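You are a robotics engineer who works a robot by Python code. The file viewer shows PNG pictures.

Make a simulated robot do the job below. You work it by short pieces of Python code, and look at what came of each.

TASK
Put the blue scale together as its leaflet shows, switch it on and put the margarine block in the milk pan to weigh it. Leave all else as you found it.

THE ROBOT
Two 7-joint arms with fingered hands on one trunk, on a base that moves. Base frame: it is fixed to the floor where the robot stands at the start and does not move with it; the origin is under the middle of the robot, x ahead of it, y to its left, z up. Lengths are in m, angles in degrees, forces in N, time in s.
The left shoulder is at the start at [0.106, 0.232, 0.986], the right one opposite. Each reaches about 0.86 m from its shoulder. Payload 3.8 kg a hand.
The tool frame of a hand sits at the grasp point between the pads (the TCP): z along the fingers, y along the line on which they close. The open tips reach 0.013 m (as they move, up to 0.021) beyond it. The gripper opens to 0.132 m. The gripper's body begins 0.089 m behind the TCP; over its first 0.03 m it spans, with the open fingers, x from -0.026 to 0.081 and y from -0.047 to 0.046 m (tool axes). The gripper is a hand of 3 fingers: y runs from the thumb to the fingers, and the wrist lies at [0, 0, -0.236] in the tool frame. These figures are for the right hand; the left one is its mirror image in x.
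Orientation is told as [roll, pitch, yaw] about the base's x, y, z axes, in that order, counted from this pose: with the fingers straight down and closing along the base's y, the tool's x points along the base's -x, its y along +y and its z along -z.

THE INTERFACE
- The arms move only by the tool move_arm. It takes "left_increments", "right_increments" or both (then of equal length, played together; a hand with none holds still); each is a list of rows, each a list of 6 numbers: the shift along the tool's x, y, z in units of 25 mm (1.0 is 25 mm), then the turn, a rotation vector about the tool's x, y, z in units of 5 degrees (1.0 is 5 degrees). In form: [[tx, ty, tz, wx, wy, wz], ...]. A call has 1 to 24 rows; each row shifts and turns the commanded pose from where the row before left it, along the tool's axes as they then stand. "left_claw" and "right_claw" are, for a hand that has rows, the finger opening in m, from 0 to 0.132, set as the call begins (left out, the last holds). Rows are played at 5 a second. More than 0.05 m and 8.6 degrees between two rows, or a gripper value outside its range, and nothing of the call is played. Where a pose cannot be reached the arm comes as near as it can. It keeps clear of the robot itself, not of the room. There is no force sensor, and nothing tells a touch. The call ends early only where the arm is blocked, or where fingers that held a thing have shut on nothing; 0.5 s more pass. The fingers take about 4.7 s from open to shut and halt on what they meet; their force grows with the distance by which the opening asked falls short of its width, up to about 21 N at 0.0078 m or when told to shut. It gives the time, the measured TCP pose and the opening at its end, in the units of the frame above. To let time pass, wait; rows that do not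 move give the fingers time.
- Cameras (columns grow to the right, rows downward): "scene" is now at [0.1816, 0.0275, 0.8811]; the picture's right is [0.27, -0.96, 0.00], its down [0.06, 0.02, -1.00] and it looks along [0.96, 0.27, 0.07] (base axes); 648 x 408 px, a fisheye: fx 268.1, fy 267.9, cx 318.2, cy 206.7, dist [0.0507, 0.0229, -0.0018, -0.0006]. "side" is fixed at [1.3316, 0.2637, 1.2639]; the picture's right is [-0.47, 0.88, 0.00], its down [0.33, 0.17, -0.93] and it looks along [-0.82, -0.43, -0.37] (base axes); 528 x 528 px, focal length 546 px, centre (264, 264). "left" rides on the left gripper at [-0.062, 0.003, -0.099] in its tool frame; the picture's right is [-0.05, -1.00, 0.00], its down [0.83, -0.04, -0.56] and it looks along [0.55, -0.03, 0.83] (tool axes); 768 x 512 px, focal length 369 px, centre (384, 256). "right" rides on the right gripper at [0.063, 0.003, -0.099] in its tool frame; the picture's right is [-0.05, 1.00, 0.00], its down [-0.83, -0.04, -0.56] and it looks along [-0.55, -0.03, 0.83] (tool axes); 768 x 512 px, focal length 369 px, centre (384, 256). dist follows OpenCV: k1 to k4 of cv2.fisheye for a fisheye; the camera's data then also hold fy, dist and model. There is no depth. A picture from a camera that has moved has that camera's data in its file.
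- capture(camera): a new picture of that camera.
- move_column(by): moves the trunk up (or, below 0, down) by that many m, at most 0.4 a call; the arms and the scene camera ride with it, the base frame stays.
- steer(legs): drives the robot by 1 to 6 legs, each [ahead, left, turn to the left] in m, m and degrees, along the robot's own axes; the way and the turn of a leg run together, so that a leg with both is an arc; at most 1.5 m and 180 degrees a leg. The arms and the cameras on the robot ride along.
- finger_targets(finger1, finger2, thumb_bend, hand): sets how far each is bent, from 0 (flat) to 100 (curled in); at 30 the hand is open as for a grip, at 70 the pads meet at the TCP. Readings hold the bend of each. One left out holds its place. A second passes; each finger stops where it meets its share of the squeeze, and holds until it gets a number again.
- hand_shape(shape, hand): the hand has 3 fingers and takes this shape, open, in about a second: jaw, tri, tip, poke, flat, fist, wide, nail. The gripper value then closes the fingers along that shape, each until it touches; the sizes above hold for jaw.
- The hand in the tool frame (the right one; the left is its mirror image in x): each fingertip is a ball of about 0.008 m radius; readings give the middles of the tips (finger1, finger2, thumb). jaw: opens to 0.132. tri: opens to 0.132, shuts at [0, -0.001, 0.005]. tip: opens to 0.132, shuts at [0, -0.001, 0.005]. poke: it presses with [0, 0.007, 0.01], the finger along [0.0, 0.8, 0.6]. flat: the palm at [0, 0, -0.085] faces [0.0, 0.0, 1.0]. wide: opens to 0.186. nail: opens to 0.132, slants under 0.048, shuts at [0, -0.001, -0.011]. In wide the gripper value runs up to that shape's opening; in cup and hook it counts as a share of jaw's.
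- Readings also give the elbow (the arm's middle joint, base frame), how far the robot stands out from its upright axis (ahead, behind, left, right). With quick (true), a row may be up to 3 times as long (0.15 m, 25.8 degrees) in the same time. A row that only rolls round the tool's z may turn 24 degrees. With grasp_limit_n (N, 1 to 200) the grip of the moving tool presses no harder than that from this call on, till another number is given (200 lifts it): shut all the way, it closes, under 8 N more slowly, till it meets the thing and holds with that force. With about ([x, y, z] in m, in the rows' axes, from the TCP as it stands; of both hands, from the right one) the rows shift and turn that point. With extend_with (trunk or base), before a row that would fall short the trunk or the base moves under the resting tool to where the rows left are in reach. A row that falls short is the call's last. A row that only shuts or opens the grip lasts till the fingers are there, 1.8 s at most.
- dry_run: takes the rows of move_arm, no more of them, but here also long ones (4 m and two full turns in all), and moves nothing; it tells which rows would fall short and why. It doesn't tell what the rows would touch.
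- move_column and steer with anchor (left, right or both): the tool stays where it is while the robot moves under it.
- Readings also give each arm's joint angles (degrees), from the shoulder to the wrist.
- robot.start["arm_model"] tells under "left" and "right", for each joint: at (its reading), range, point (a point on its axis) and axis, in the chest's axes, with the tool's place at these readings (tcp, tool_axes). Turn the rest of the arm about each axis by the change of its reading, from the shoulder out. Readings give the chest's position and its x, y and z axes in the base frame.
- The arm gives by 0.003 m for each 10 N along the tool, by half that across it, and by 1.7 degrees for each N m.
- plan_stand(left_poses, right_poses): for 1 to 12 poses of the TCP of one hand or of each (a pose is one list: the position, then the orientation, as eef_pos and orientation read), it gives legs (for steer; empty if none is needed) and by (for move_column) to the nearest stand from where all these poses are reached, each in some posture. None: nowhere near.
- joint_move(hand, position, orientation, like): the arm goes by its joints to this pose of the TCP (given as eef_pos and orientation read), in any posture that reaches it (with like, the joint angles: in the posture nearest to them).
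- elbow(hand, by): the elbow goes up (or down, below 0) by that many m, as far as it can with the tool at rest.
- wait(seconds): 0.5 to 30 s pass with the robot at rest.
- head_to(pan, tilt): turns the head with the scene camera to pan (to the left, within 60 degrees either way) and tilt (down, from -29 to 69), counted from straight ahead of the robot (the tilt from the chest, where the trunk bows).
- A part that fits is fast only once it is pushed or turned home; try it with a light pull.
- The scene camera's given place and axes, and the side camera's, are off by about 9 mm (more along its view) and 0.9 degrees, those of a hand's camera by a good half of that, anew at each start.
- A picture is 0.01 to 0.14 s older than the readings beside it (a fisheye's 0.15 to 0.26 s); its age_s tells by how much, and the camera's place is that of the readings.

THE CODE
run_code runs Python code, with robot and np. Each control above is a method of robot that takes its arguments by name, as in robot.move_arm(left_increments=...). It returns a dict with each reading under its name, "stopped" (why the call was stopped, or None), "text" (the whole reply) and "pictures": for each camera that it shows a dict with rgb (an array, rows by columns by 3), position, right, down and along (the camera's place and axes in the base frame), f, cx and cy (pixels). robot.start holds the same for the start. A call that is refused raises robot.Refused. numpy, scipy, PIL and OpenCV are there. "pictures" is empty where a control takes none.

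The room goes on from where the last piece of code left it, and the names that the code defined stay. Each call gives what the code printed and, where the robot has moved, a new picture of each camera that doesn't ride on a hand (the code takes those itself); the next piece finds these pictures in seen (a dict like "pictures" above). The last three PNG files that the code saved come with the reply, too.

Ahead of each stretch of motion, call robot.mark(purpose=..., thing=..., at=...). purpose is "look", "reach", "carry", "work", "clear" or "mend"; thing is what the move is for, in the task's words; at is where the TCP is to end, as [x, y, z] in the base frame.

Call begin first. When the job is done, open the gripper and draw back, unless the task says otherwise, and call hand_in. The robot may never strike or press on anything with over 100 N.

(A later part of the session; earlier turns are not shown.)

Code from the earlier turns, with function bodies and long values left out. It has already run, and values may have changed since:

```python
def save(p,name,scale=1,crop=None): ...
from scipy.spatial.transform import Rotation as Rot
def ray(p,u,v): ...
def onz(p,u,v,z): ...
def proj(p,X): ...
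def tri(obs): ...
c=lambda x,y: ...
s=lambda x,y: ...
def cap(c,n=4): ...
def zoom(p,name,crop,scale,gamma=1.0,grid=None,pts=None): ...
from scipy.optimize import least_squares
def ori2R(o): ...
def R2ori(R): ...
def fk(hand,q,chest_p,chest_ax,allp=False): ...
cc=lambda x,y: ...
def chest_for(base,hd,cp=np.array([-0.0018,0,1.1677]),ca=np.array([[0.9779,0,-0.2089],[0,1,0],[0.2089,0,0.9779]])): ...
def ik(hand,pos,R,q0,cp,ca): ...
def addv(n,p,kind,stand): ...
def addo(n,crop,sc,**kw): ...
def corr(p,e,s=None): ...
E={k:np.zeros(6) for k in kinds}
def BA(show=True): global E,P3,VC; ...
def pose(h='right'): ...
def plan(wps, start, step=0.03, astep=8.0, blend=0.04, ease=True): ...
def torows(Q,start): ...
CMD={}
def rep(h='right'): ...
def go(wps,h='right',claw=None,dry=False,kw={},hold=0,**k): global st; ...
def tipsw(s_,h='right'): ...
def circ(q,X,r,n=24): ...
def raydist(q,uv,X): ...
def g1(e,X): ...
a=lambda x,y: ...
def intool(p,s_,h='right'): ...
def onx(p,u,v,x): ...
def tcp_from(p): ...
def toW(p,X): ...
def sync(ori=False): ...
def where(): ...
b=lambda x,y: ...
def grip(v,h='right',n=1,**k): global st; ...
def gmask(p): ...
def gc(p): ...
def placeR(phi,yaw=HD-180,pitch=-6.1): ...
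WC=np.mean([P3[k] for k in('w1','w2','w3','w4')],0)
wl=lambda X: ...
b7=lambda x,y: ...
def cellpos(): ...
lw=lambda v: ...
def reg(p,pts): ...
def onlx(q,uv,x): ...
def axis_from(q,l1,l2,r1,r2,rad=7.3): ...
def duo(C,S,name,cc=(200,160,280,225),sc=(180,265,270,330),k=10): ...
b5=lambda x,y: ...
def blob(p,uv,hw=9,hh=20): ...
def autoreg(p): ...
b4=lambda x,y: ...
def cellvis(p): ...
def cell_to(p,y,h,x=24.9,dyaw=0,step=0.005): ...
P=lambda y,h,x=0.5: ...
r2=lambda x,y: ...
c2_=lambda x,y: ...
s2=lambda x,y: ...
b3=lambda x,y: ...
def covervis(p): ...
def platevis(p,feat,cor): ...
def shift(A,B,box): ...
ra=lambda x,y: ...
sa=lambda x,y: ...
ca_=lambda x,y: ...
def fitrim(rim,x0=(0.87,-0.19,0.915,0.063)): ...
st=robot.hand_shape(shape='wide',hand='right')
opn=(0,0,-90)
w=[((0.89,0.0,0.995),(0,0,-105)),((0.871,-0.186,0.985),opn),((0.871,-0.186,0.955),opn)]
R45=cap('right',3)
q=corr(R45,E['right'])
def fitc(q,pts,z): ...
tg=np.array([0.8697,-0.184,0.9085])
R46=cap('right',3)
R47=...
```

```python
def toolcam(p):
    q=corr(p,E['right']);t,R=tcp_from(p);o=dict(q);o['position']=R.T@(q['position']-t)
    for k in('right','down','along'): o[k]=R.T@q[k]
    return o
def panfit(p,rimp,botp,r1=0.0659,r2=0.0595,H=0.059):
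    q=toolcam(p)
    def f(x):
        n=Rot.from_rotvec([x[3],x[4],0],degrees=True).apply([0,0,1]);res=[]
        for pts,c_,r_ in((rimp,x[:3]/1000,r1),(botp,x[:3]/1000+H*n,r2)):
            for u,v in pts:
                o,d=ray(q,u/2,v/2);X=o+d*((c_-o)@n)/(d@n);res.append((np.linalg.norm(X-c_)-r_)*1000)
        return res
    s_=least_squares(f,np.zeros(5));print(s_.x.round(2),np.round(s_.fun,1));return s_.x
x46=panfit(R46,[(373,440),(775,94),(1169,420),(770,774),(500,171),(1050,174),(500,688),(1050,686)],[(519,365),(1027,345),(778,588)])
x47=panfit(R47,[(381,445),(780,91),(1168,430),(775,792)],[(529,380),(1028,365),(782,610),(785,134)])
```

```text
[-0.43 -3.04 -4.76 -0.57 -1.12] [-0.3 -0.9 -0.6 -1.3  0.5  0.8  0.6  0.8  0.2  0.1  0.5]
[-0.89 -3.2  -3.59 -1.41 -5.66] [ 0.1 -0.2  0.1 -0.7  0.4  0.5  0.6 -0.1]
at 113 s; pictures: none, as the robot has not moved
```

```python
def pantarget(x,h):
    Rt=Rot.from_rotvec([x[3]-x46[3],x[4]-x46[4],0],degrees=True).as_matrix()
    bot=x[:3]/1000+0.0628*Rt[:,2]
    R=ori2R([0,0,-177.0])@Rt.T;o=R2ori(R)
    return np.array([PCX,PCY,0.8976+h])-R@bot,o
PCX,PCY=0.6884,-0.154
tp,op=pantarget(x47,0.012);print(tp,op)
t,o=sync(True)
w=[(np.r_[t[:2],0.988],o+[0,op[1]*0.7,-3]),(np.r_[tp[:2],0.988],op+[0,0,3]),(tp,op)]
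go(w,dry=True,step=0.018,astep=6.5,blend=0.02)
go(w,step=0.018,astep=6.5,blend=0.02,kw=dict(grasp_limit_n=21));where()
R48=cap('right',3);save(R48,'r.png',2)
duo(cap('scene'),cap('side'),'c.png',cc=(400,130,560,275),sc=(120,220,320,365),k=4.5)
```

```text
[ 0.6897 -0.1571  0.9688] [  -0.8382    4.5388 -177.0332]
tcp [ 0.8703 -0.185   0.9299] [  0.1276  -0.0201 -90.0835]
17 rows
every row is in reach
right fingertips at the last pose, as now bent (base frame): [[0.705, -0.221, 0.963], [0.681, -0.223, 0.962], [0.685, -0.081, 0.967]]
t 117.0 stop None 
 pos [0.69, -0.1561, 0.9687] ori [-1.2, 4.5, -176.9] open 0.1221 bend [36.0, 35.0, 31.0] 
 tips [[0.0117, 0.0636, 0.0055], [-0.0126, 0.0651, 0.0059], [0.0001, -0.0775, 0.0025]] 
 q [80.1, 141.2, -96.5, 113.0, 112.8, -63.0, 69.2] elbow [0.4094, -0.0551, 1.3112] chest [0.4996, 0.446, 1.1694] base [0.5022, 0.445, -0.2]
tcp [ 0.6894 -0.1567  0.9694] [  -1.0395    4.4518 -176.8676] cmd (array([ 0.6897, -0.1571,  0.9688]), array([  -0.8382,    4.5388, -177.0332]))
at 117 s; pictures: scene, side, r.png, c.png
```

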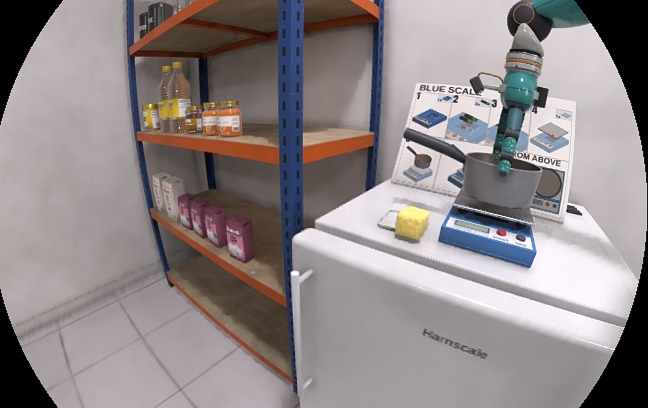

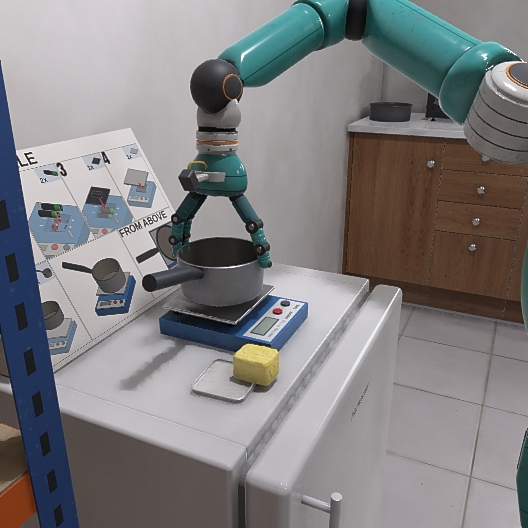

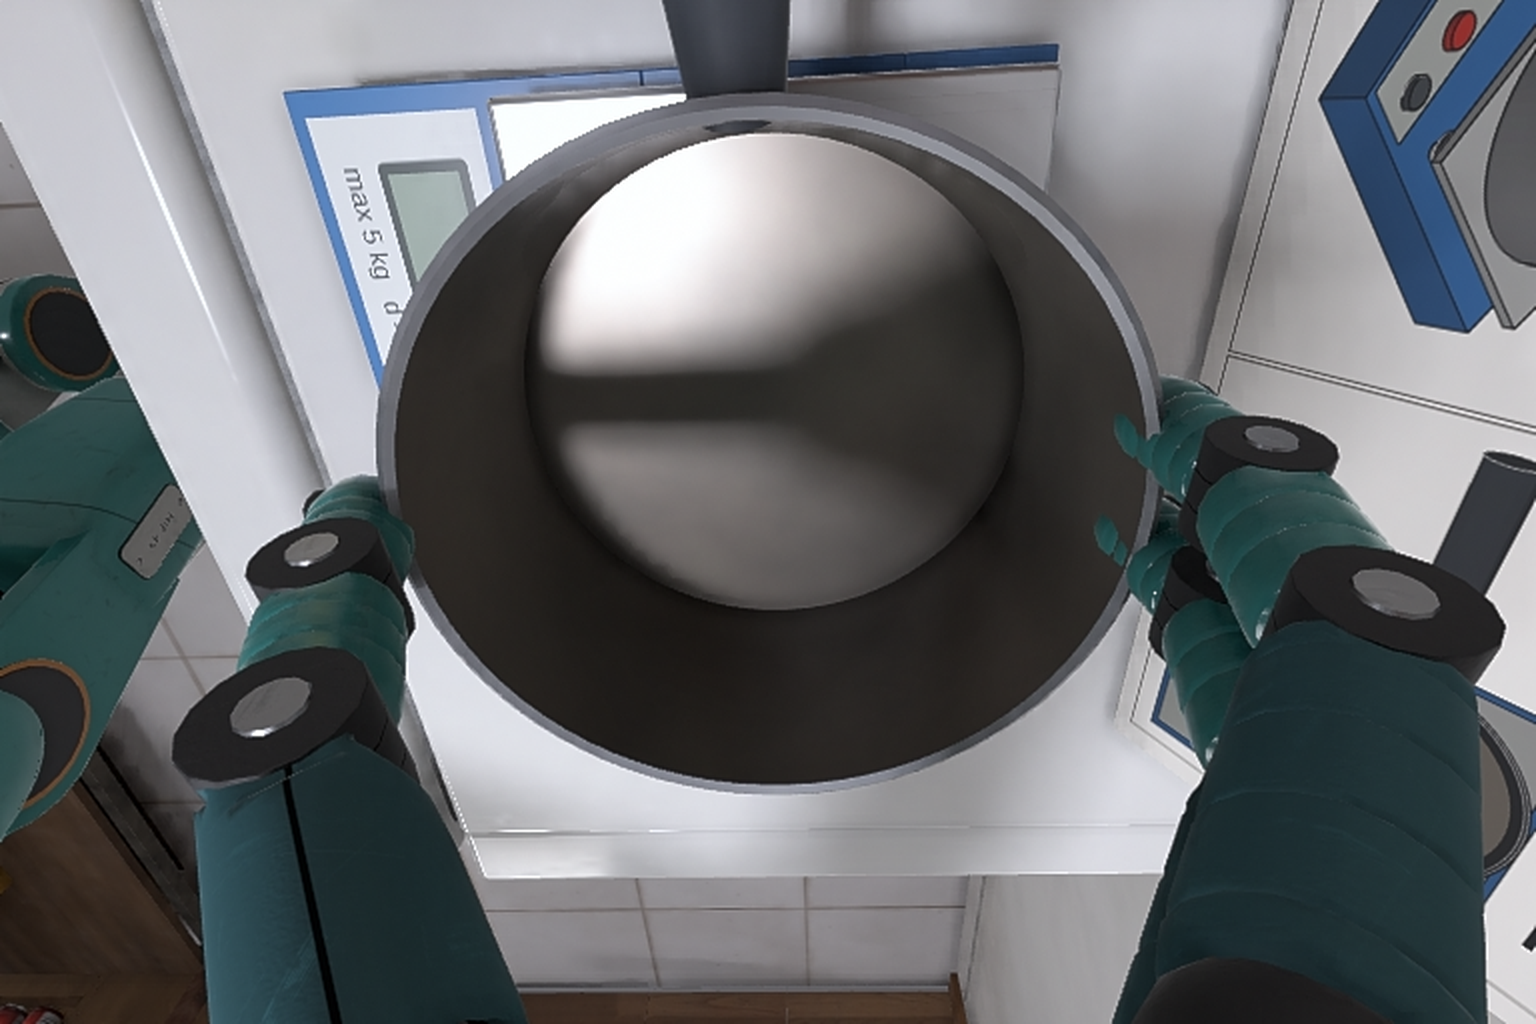

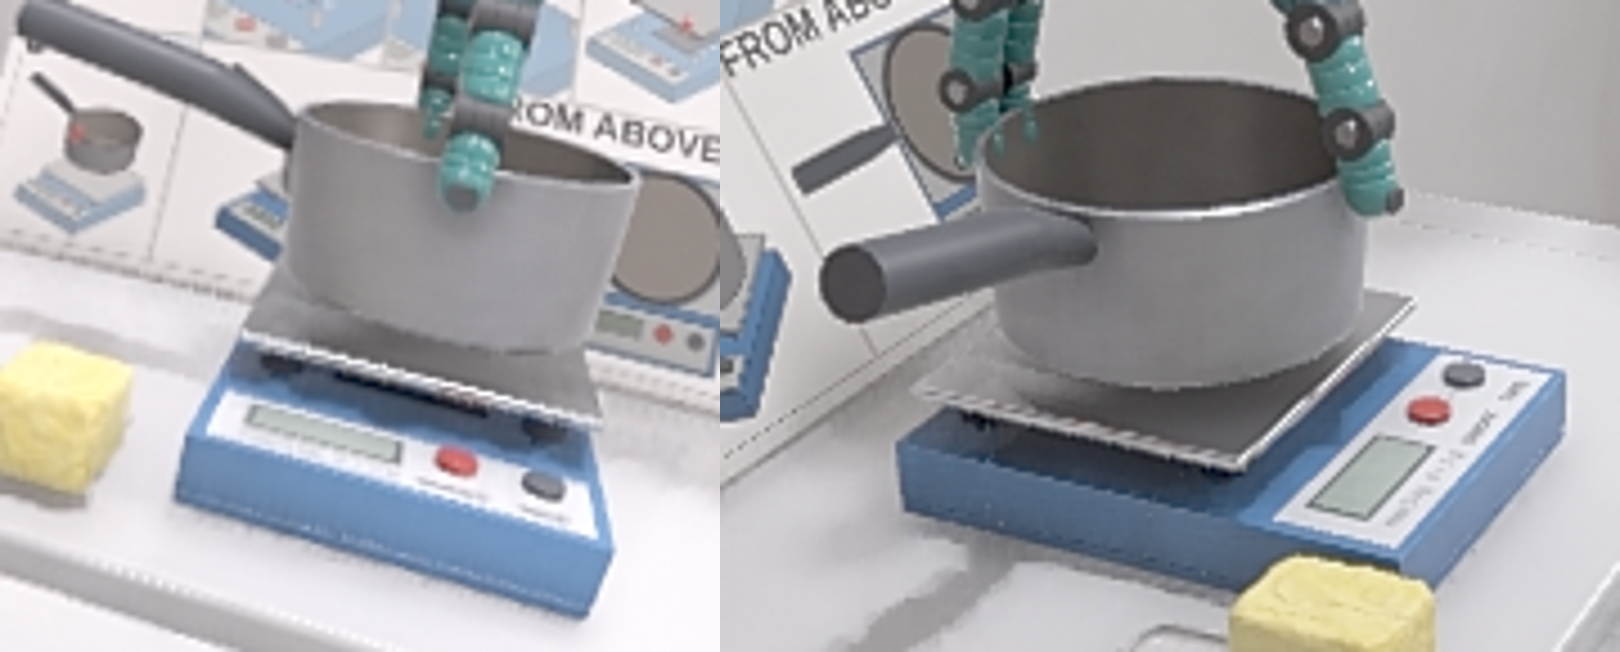

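```python
q=corr(R48,E['right']);t,R=tcp_from(R48)
A,B=onz(q,488/2,98/2,0.8972),onz(q,1059/2,63/2,0.8972);ey=(A-B)/np.linalg.norm(A-B);ex=np.cross(ey,[0,0,1]);PC=(A+B)/2-0.068*ex
print(A,B,np.linalg.norm(A-B),PC,np.degrees(np.arctan2(ex[1],ex[0])))
b4w=onz(q,284/2,92/2,WC[2]);print('from base corner',b4w-0.0717*ex-0.1169*ey)
x48=panfit(R48,[(377,445),(776,92),(1163,430),(772,793)],[(525,380),(1024,365),(779,611),(781,133)])
Rt=Rot.from_rotvec([x48[3]-x46[3],x48[4]-x46[4],0],degrees=True).as_matrix();bot=t+R@(x48[:3]/1000+0.0628*Rt[:,2]);print(bot,R@Rt[:,2])
H1,H2=onz(q,736/2,94/2,0.963),onz(q,726/2,1/2,0.967);print('handle heading',np.degrees(np.arctan2(*(H2-bot)[[1,0]])))
t,o=sync(True)
d=np.r_[(PC-bot)[:2],0];print(d)
if np.linalg.norm(d)<0.005:
    go([(t+d+[0,0,-0.005],o),(t+d+[0,0,0.8965-bot[2]],o)],step=0.004,blend=0.002);where()
    R49=cap('right',3);save(R49,'r.png',2)
    duo(cap('scene'),cap('side'),'c.png',cc=(400,130,560,275),sc=(120,220,320,365),k=4.5)
```

```text
[ 0.7526 -0.09    0.8972] [ 0.759  -0.2139  0.8972] 0.12404068875931222 [ 0.6879 -0.1555  0.8972] 2.95370465987195
from base corner [ 0.6883 -0.155   0.8801]
[-0.89 -3.8  -3.73 -1.16 -5.7 ] [ 0.  -0.3  0.  -0.7  0.4  0.4  0.7  0.2]
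[ 0.6878 -0.1525  0.9103] [-0.0027  0.0077 -1.    ]
handle heading 3.485147507370493
tcp [ 0.6894 -0.1567  0.9694] [  -1.0395    4.4518 -176.8676]
[ 0.0001 -0.0029  0.    ]
t 118.3 stop None 
 pos [0.688, -0.1607, 0.9591] ori [-1.2, 4.6, -176.8] open 0.1228 bend [36.0, 36.0, 31.0] 
 tips [[0.0117, 0.0636, 0.0055], [-0.0126, 0.0651, 0.0059], [0.0001, -0.0775, 0.0025]] 
 q [79.8, 140.1, -98.4, 112.2, 112.5, -60.9, 68.4] elbow [0.4187, -0.0584, 1.312] chest [0.4988, 0.4466, 1.1687] base [0.5022, 0.445, -0.2]
tcp [ 0.6891 -0.161   0.9581] [  -1.0243    4.5364 -176.8007] cmd (array([ 0.6895, -0.1596,  0.9556]), array([  -1.0395,    4.4518, -176.8676]))
at 118 s; pictures: scene, side, r.png, c.png
```

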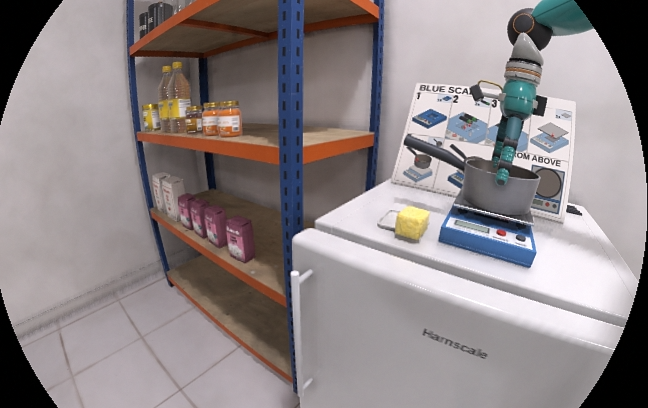

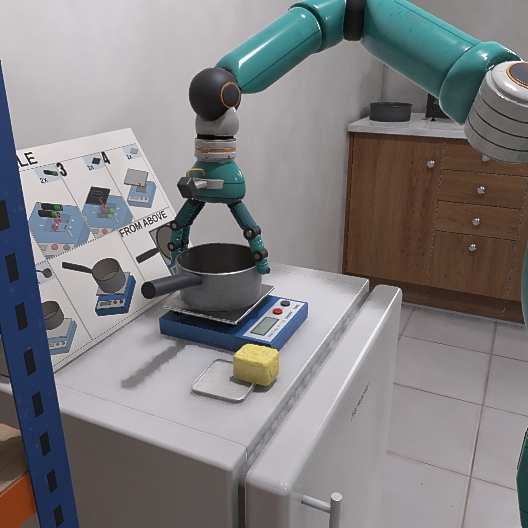

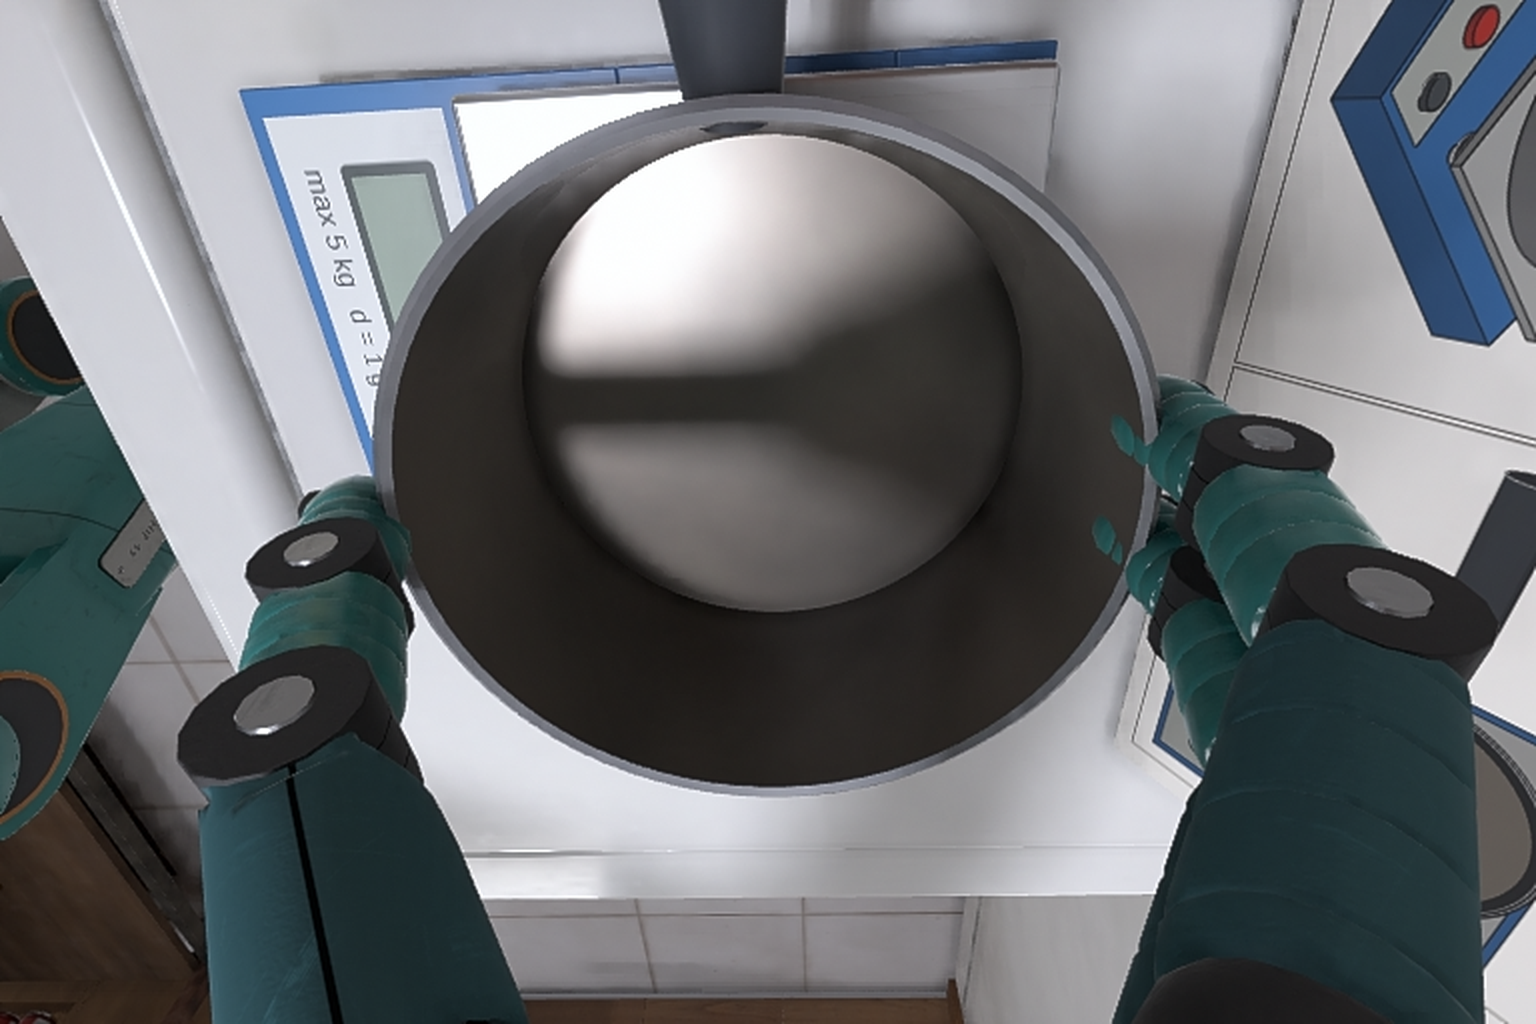

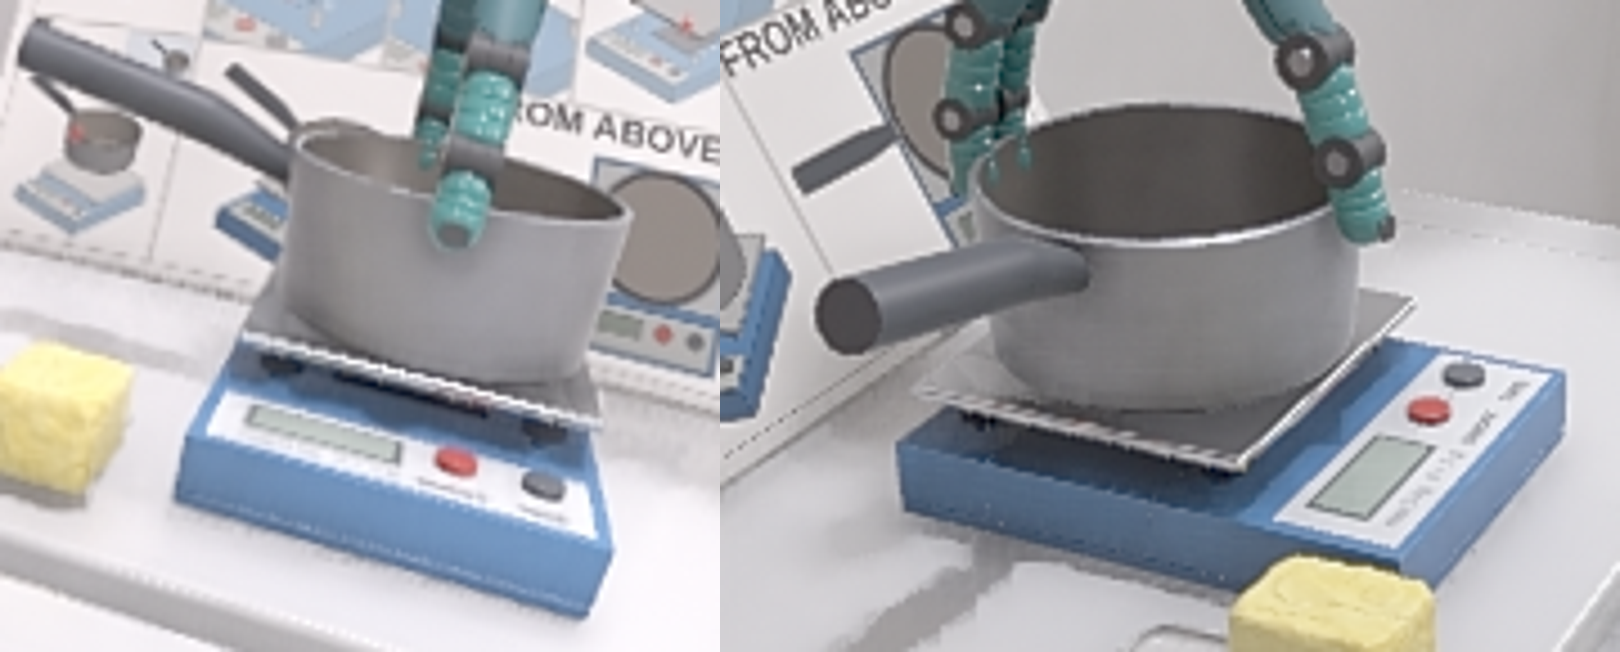

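```python
import inspect
print(CMD)
pS=cap('side',3); pC=cap('scene',3); pR=cap('right',3)
save(pR,'r.png',1)
save(pS,'s.png',2)
save(pC,'c.png',2)
```

```text
{'right': (array([ 0.6895, -0.1596,  0.9556]), array([  -1.0395,    4.4518, -176.8676]))}
at 118 s; pictures: r.png, s.png, c.png
```

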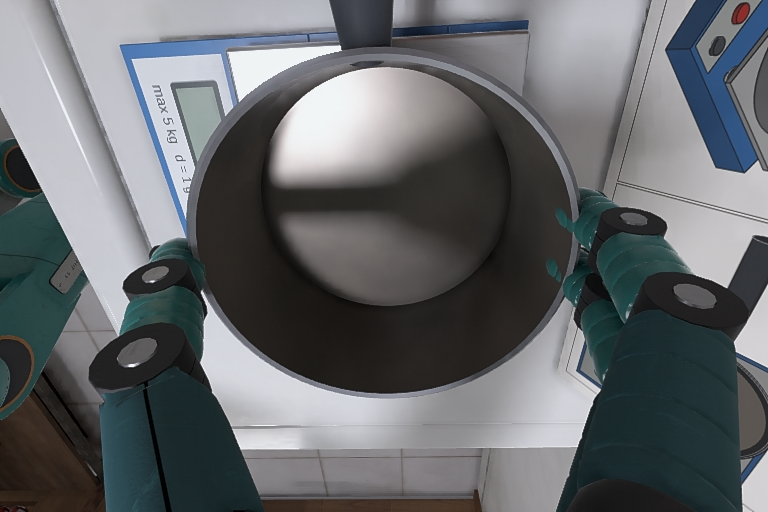

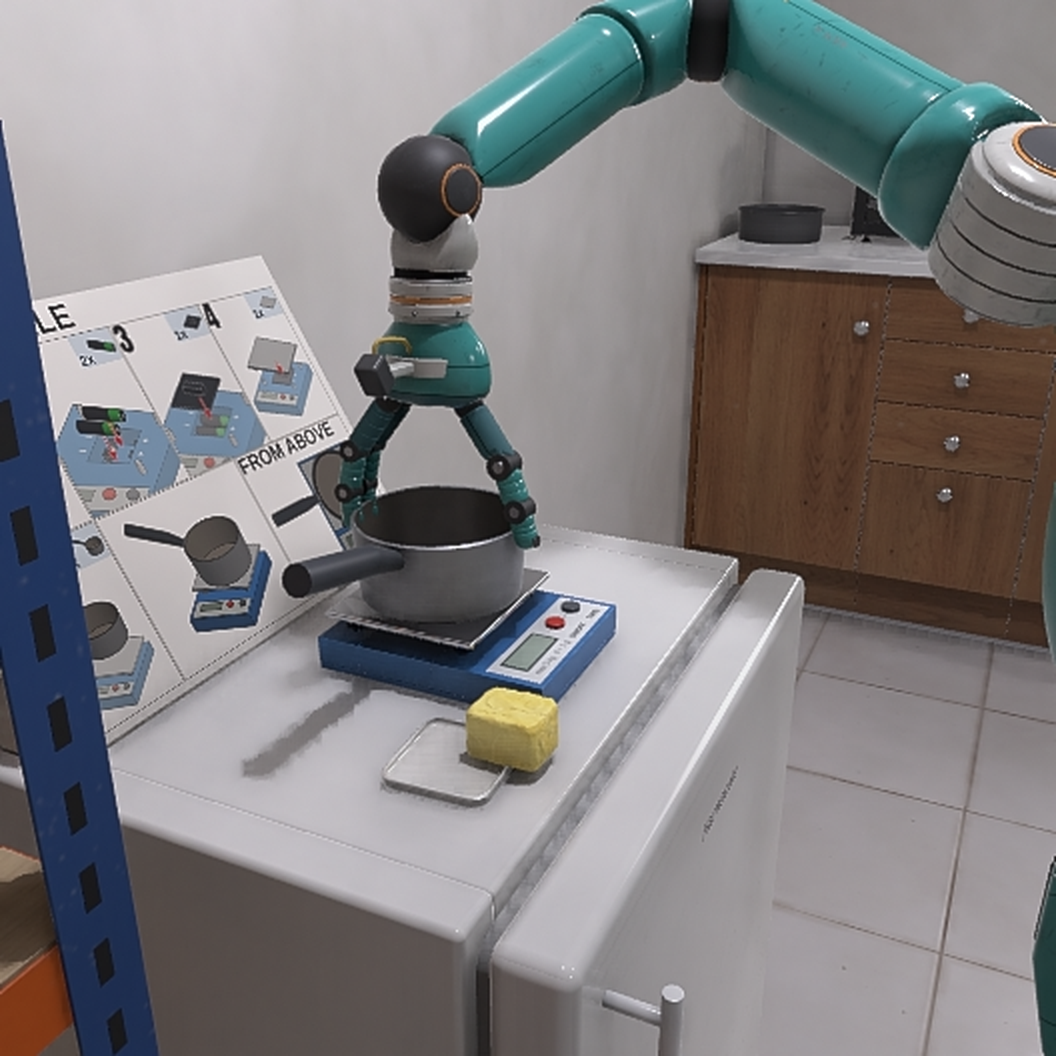

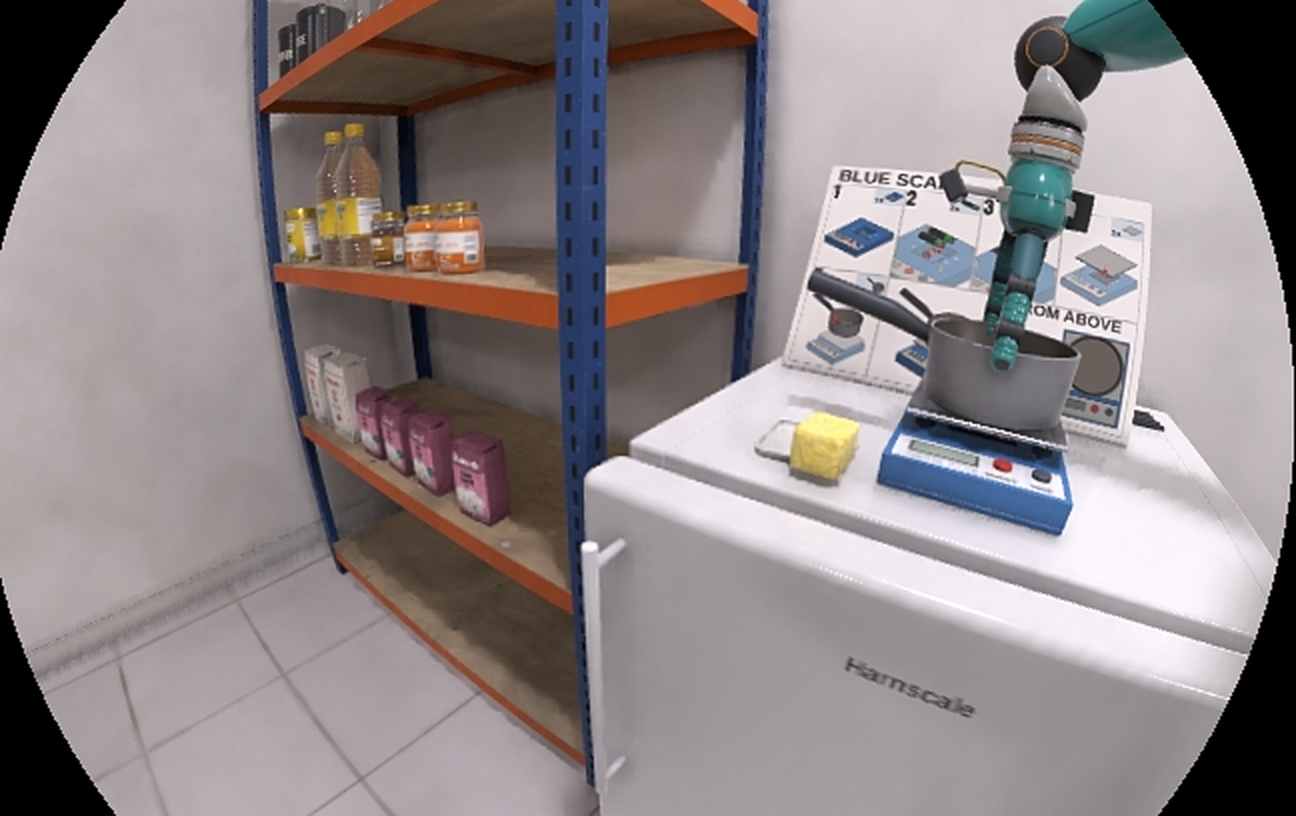

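```python
robot.mark(purpose='clear',thing='milk pan',at=[0.6895,-0.1596,1.0])
grip(0.152)
pS1=cap('side',3); pC1=cap('scene',3); pR1=cap('right',3)
save(pR1,'r.png',1)
duo(pC1,pS1,'d.png',cc=(400,130,560,275),sc=(120,220,320,365),k=5)
```

```text
t 119.8 stop None 
 pos [0.6885, -0.161, 0.9563] ori [-1.1, 4.7, -176.8] open 0.1516 bend [21.0, 21.0, 15.0] 
 tips [[0.0119, 0.0845, -0.001], [-0.012, 0.0836, 0.0], [-0.0004, -0.0857, -0.0019]] 
 q [79.8, 140.0, -98.7, 112.3, 112.4, -60.4, 68.5] elbow [0.4141, -0.0628, 1.3127] chest [0.4992, 0.4463, 1.1686] base [0.5022, 0.445, -0.2]
at 120 s; pictures: scene, side, r.png, d.png
```

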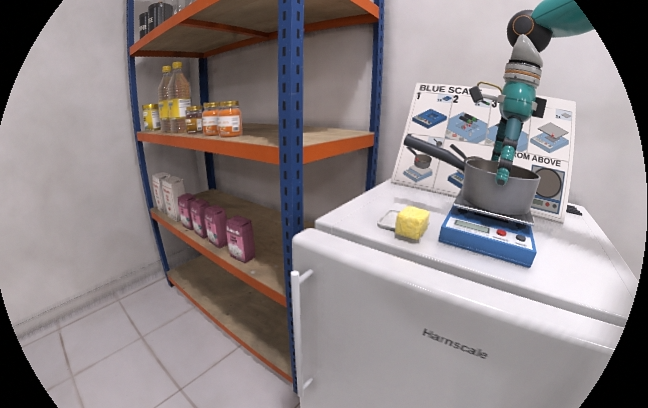

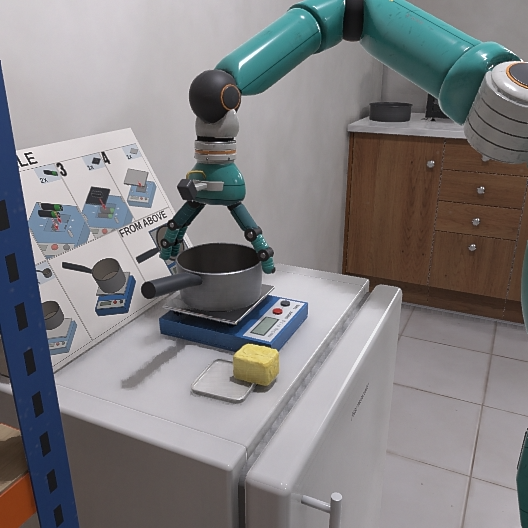

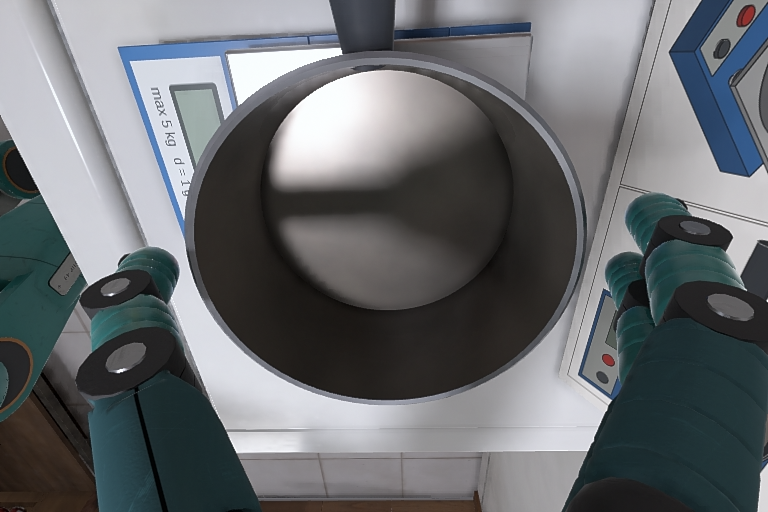

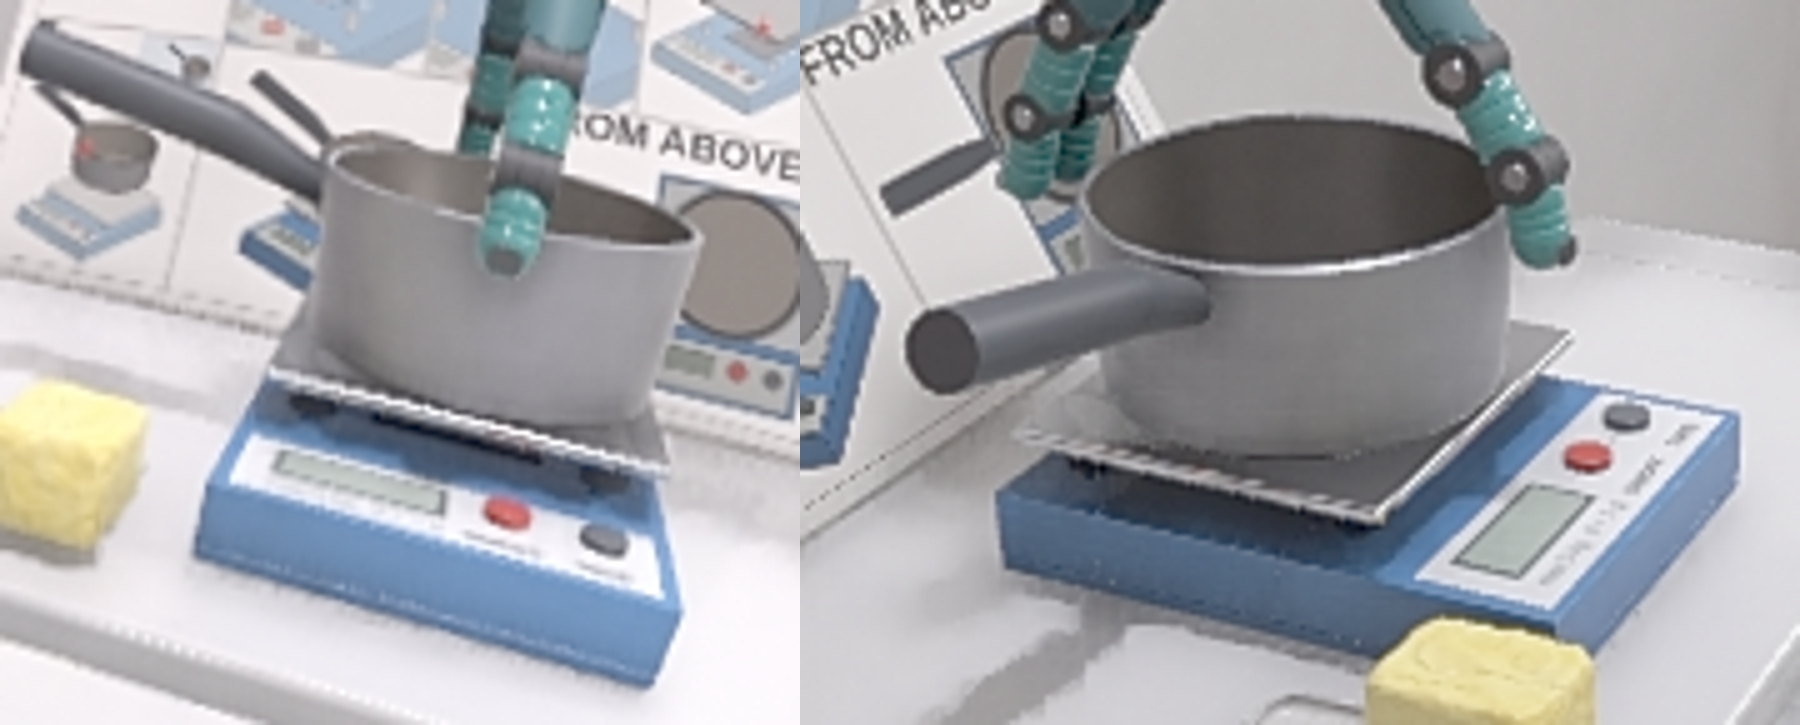

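```python
from scipy.spatial.transform import Rotation as Rot
def redc(p,box):
    a=np.asarray(p['rgb'],float)[box[1]:box[3],box[0]:box[2]]
    w=np.clip(a[...,0]-0.5*(a[...,1]+a[...,2])-30,0,60)
    yy,xx=np.mgrid[box[1]:box[3],box[0]:box[2]]
    return np.array([(w*xx).sum()/w.sum()+.5,(w*yy).sum()/w.sum()+.5]),w.sum()/60
uc,_=redc(pC1,(490,222,515,245)); us,_=redc(pS1,(265,300,292,322)); print(uc,us)
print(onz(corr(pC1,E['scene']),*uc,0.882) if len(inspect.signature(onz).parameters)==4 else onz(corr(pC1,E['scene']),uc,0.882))
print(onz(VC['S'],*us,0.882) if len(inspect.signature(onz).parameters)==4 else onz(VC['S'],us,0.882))
```

```text
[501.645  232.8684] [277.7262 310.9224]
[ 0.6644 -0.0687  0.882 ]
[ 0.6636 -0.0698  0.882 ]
at 120 s; pictures: none, as the robot has not moved
```

```python
BTN=np.array([0.6645,-0.0687,0.883])
def tilted(yaw,ax,ay):
    R=Rot.from_euler('x',ax,degrees=True).as_matrix()@Rot.from_euler('y',ay,degrees=True).as_matrix()@ori2R([0,0,yaw])
    return R,R2ori(R)
PT=np.array([0,0.007,0.01])
for yaw,ax,ay in [(-87,-18,20),(-87,-15,25),(-100,-18,20),(-87,-18,10)]:
    R,o=tilted(yaw,ax,ay)
    t=BTN-R@PT
    print(yaw,ax,ay,o,t,'finger',R@np.array([0,.8,.6]))
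    c=CMD['right']
    go([(c[0]+[0,0,0.055],c[1]),(t+[0,0.02,0.11],o),(t+[0,0,0.02],o),(t-[0,0,0.004],o)],dry=True)
```

```text
-87 -18 20 [-20.8852 -16.952  -87.0529] [ 0.6614 -0.0654  0.8943] finger [ 0.5455 -0.2188 -0.809 ]
17 rows
every row is in reach
right fingertips at the last pose, as now bent (base frame): [[0.74, -0.059, 0.859], [0.741, -0.082, 0.865], [0.582, -0.06, 0.921]]
-87 -15 25 [-25.6941 -13.7154 -87.2014] [ 0.6624 -0.0659  0.8947] finger [ 0.4705 -0.1877 -0.8622]
17 rows
every row is in reach
right fingertips at the last pose, as now bent (base frame): [[0.738, -0.059, 0.854], [0.739, -0.083, 0.858], [0.586, -0.061, 0.928]]
-100 -18 20 [ -16.615   -21.1497 -100.0764] [ 0.6614 -0.0639  0.8938] finger [ 0.5351 -0.3896 -0.7496]
16 rows
every row is in reach
right fingertips at the last pose, as now bent (base frame): [[0.742, -0.076, 0.864], [0.737, -0.098, 0.872], [0.584, -0.04, 0.914]]
-87 -18 10 [-10.9433 -17.4546 -86.9029] [ 0.6594 -0.0656  0.8936] finger [ 0.6826 -0.1856 -0.7068]
17 rows
every row is in reach
right fingertips at the last pose, as now bent (base frame): [[0.741, -0.055, 0.872], [0.742, -0.078, 0.878], [0.576, -0.065, 0.906]]
at 120 s; pictures: scene, side
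```

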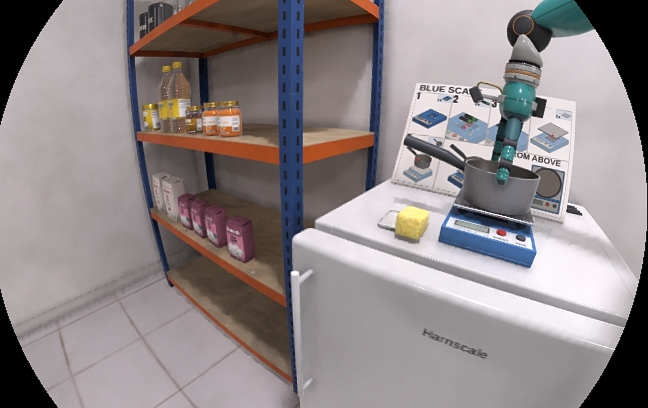

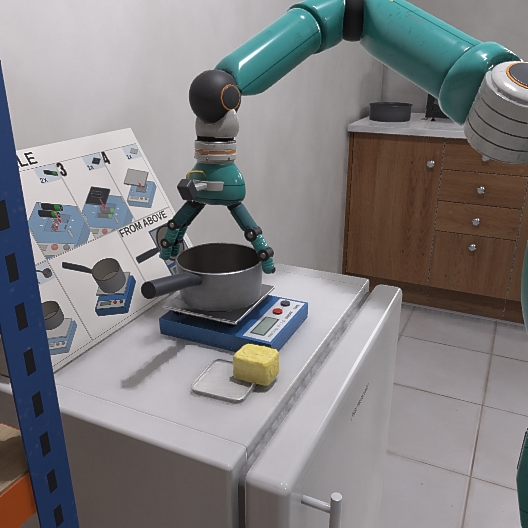

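```python
c=CMD['right']
robot.mark(purpose='clear',thing='milk pan',at=list(c[0]+[0,0,0.06]))
go([(c[0]+[0,0,0.06],c[1])])
robot.mark(purpose='reach',thing='on/off button of the blue scale',at=[0.661,-0.062,0.925])
st=robot.hand_shape(shape='poke',hand='right');rep()
pS2=cap('side',3); pC2=cap('scene',3); pR2=cap('right',3)
save(pR2,'r.png',1)
duo(pC2,pS2,'d.png',cc=(420,40,580,275),sc=(120,110,320,365),k=4)
```

```text
t 121.0 stop None 
 pos [0.6892, -0.16, 1.0176] ori [-1.1, 4.7, -176.8] open 0.151 bend [21.0, 21.0, 15.0] 
 tips [[0.0119, 0.0845, -0.001], [-0.012, 0.0836, 0.0], [-0.0004, -0.0857, -0.0019]] 
 q [81.1, 143.6, -89.4, 110.7, 115.6, -71.6, 67.9] elbow [0.4023, -0.0498, 1.3165] chest [0.4993, 0.4454, 1.1688] base [0.5022, 0.445, -0.2]
t 122.6 stop None 
 pos [0.6894, -0.16, 1.0172] ori [-1.1, 4.7, -176.8] open 0.0 bend [73.0, 73.0, 100.0] 
 tips [[0.0115, 0.0147, -0.0187], [-0.0121, 0.0155, -0.0181], [0.0001, 0.0243, -0.0161]] 
 q [81.1, 143.5, -89.4, 110.7, 115.6, -71.6, 67.9] elbow [0.4023, -0.0498, 1.3165] chest [0.4993, 0.4454, 1.1688] base [0.5022, 0.445, -0.2]
at 123 s; pictures: scene, side, r.png, d.png
```

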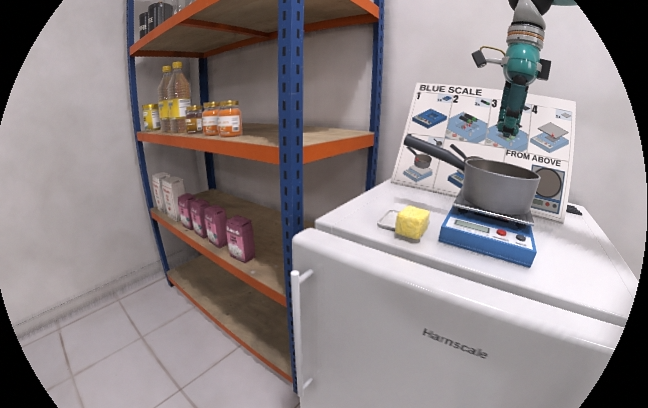

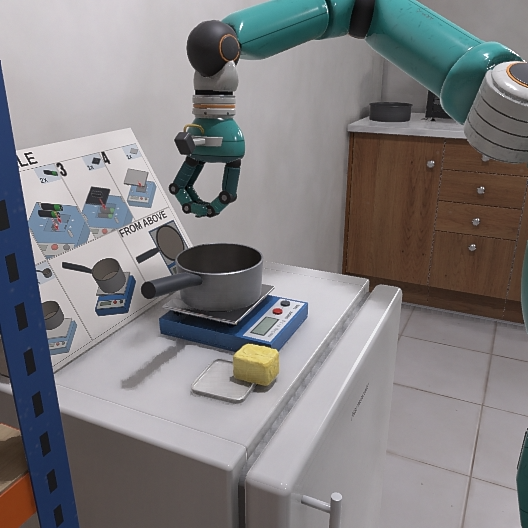

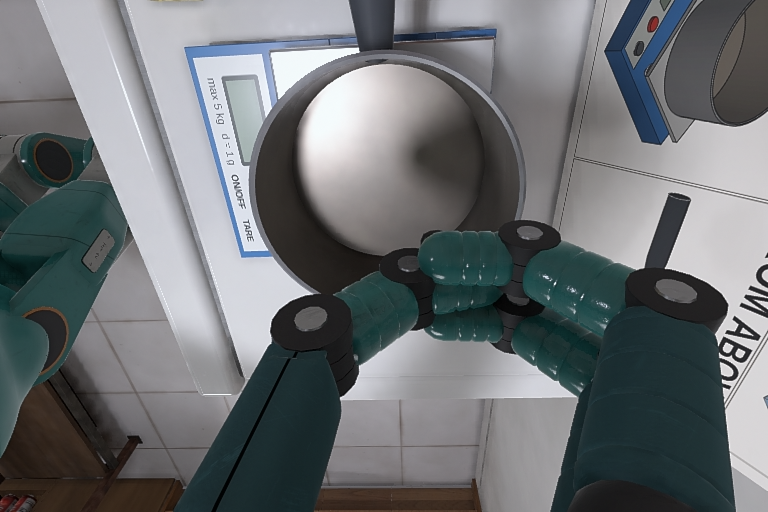

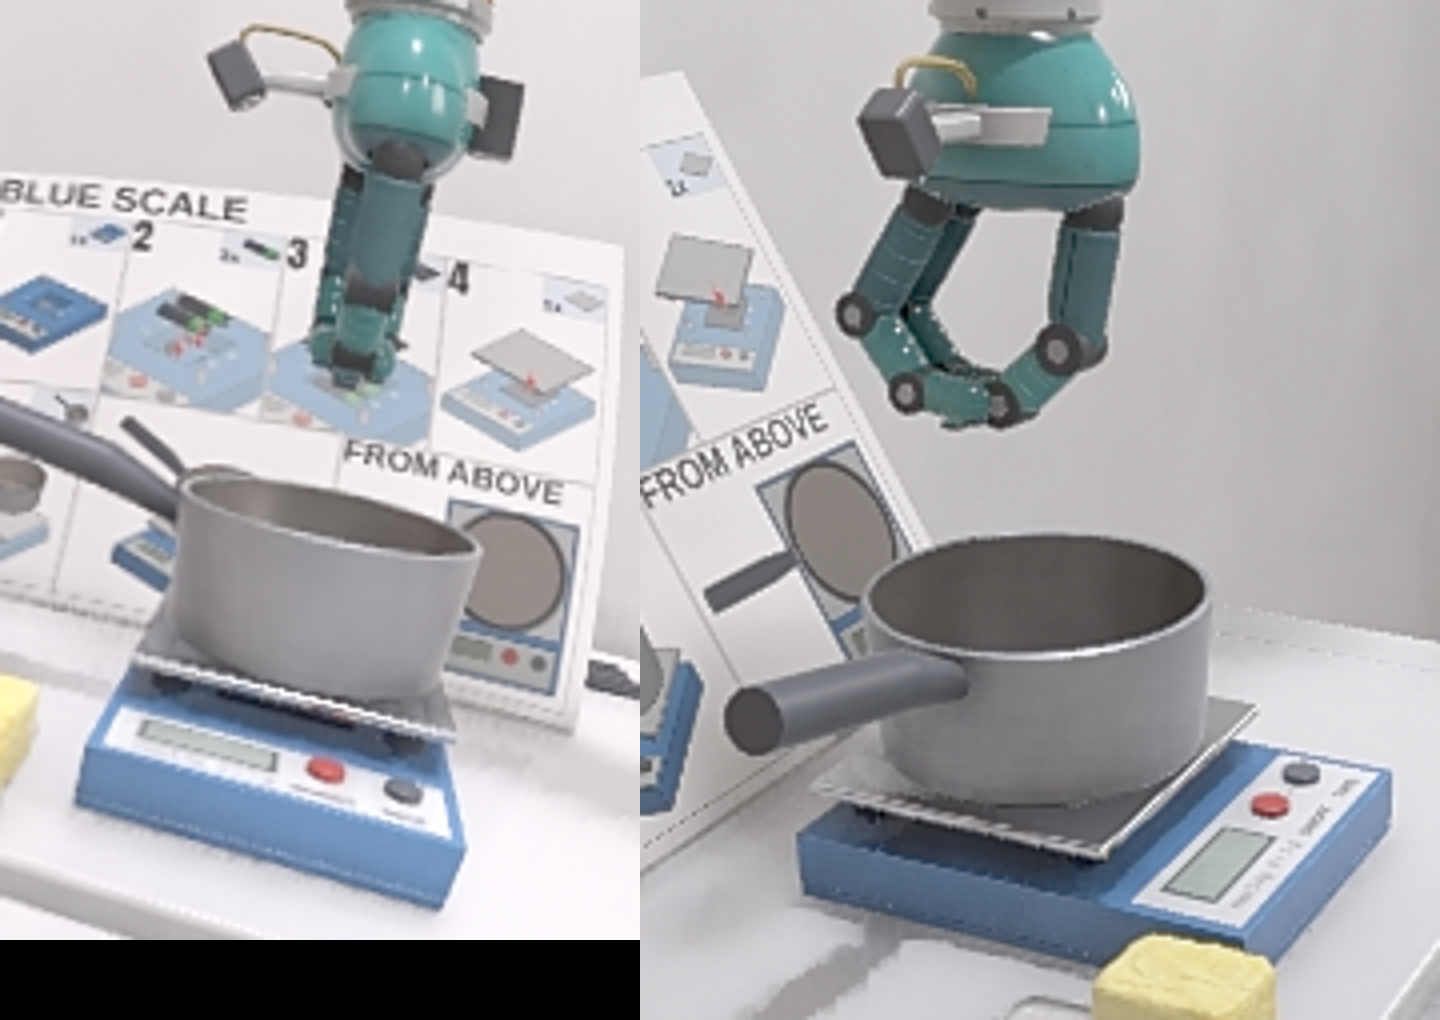

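```python
print(st['text'])
r=robot.capture(camera='right');print(r['text']);print([k for k in r.keys()])
pR3=cap('right',3);pS3=cap('side',3)
zoom(pR3,'r.png',(250,180,740,420),3,0.6)
zoom(pS3,'s.png',(160,140,260,230),9,0.6)
```

```text
time: 122.6
left_eef_pos: [0.9289, 0.5424, 1.1962]
left_orientation: [-0.2, -0.1, 0.0]
left_opening: 0.1318
left_shape: jaw
left_bend: [30.0, 30.0, 30.0]
left_fingertips: [[-0.0114, 0.074, 0.0052], [0.0123, 0.0736, 0.0047], [0.0003, -0.0749, 0.0044]]
left_joint angles: [113.0, 49.9, -54.5, 90.8, -70.0, 114.7, -16.5]
left_elbow: [0.8243, 0.7915, 1.3003]
right_eef_pos: [0.6894, -0.16, 1.0172]
right_orientation: [-1.1, 4.7, -176.8]
right_opening: 0.0
right_shape: poke
right_bend: [73.0, 73.0, 100.0]
right_fingertips: [[0.0115, 0.0147, -0.0187], [-0.0121, 0.0155, -0.0181], [0.0001, 0.0243, -0.0161]]
right_joint angles: [81.1, 143.5, -89.4, 110.7, 115.6, -71.6, 67.9]
right_elbow: [0.4023, -0.0498, 1.3165]
trunk travel left (down, up): [-0.464, 0.018]
robot x, y, heading: [0.5022, 0.445, -0.2]
stands out: [0.516, 0.28, 0.417, 0.679]
chest position: [0.4993, 0.4454, 1.1688]
chest axes: [[0.9785, -0.0017, -0.2063], [0.0018, 1.0, 0.0], [0.2063, -0.0004, 0.9785]]
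head pan, tilt: [-51.5, 22.1]
taken
['stopped', 'text', 'taken', 'pictures']
at 123 s; pictures: r.png, s.png
```

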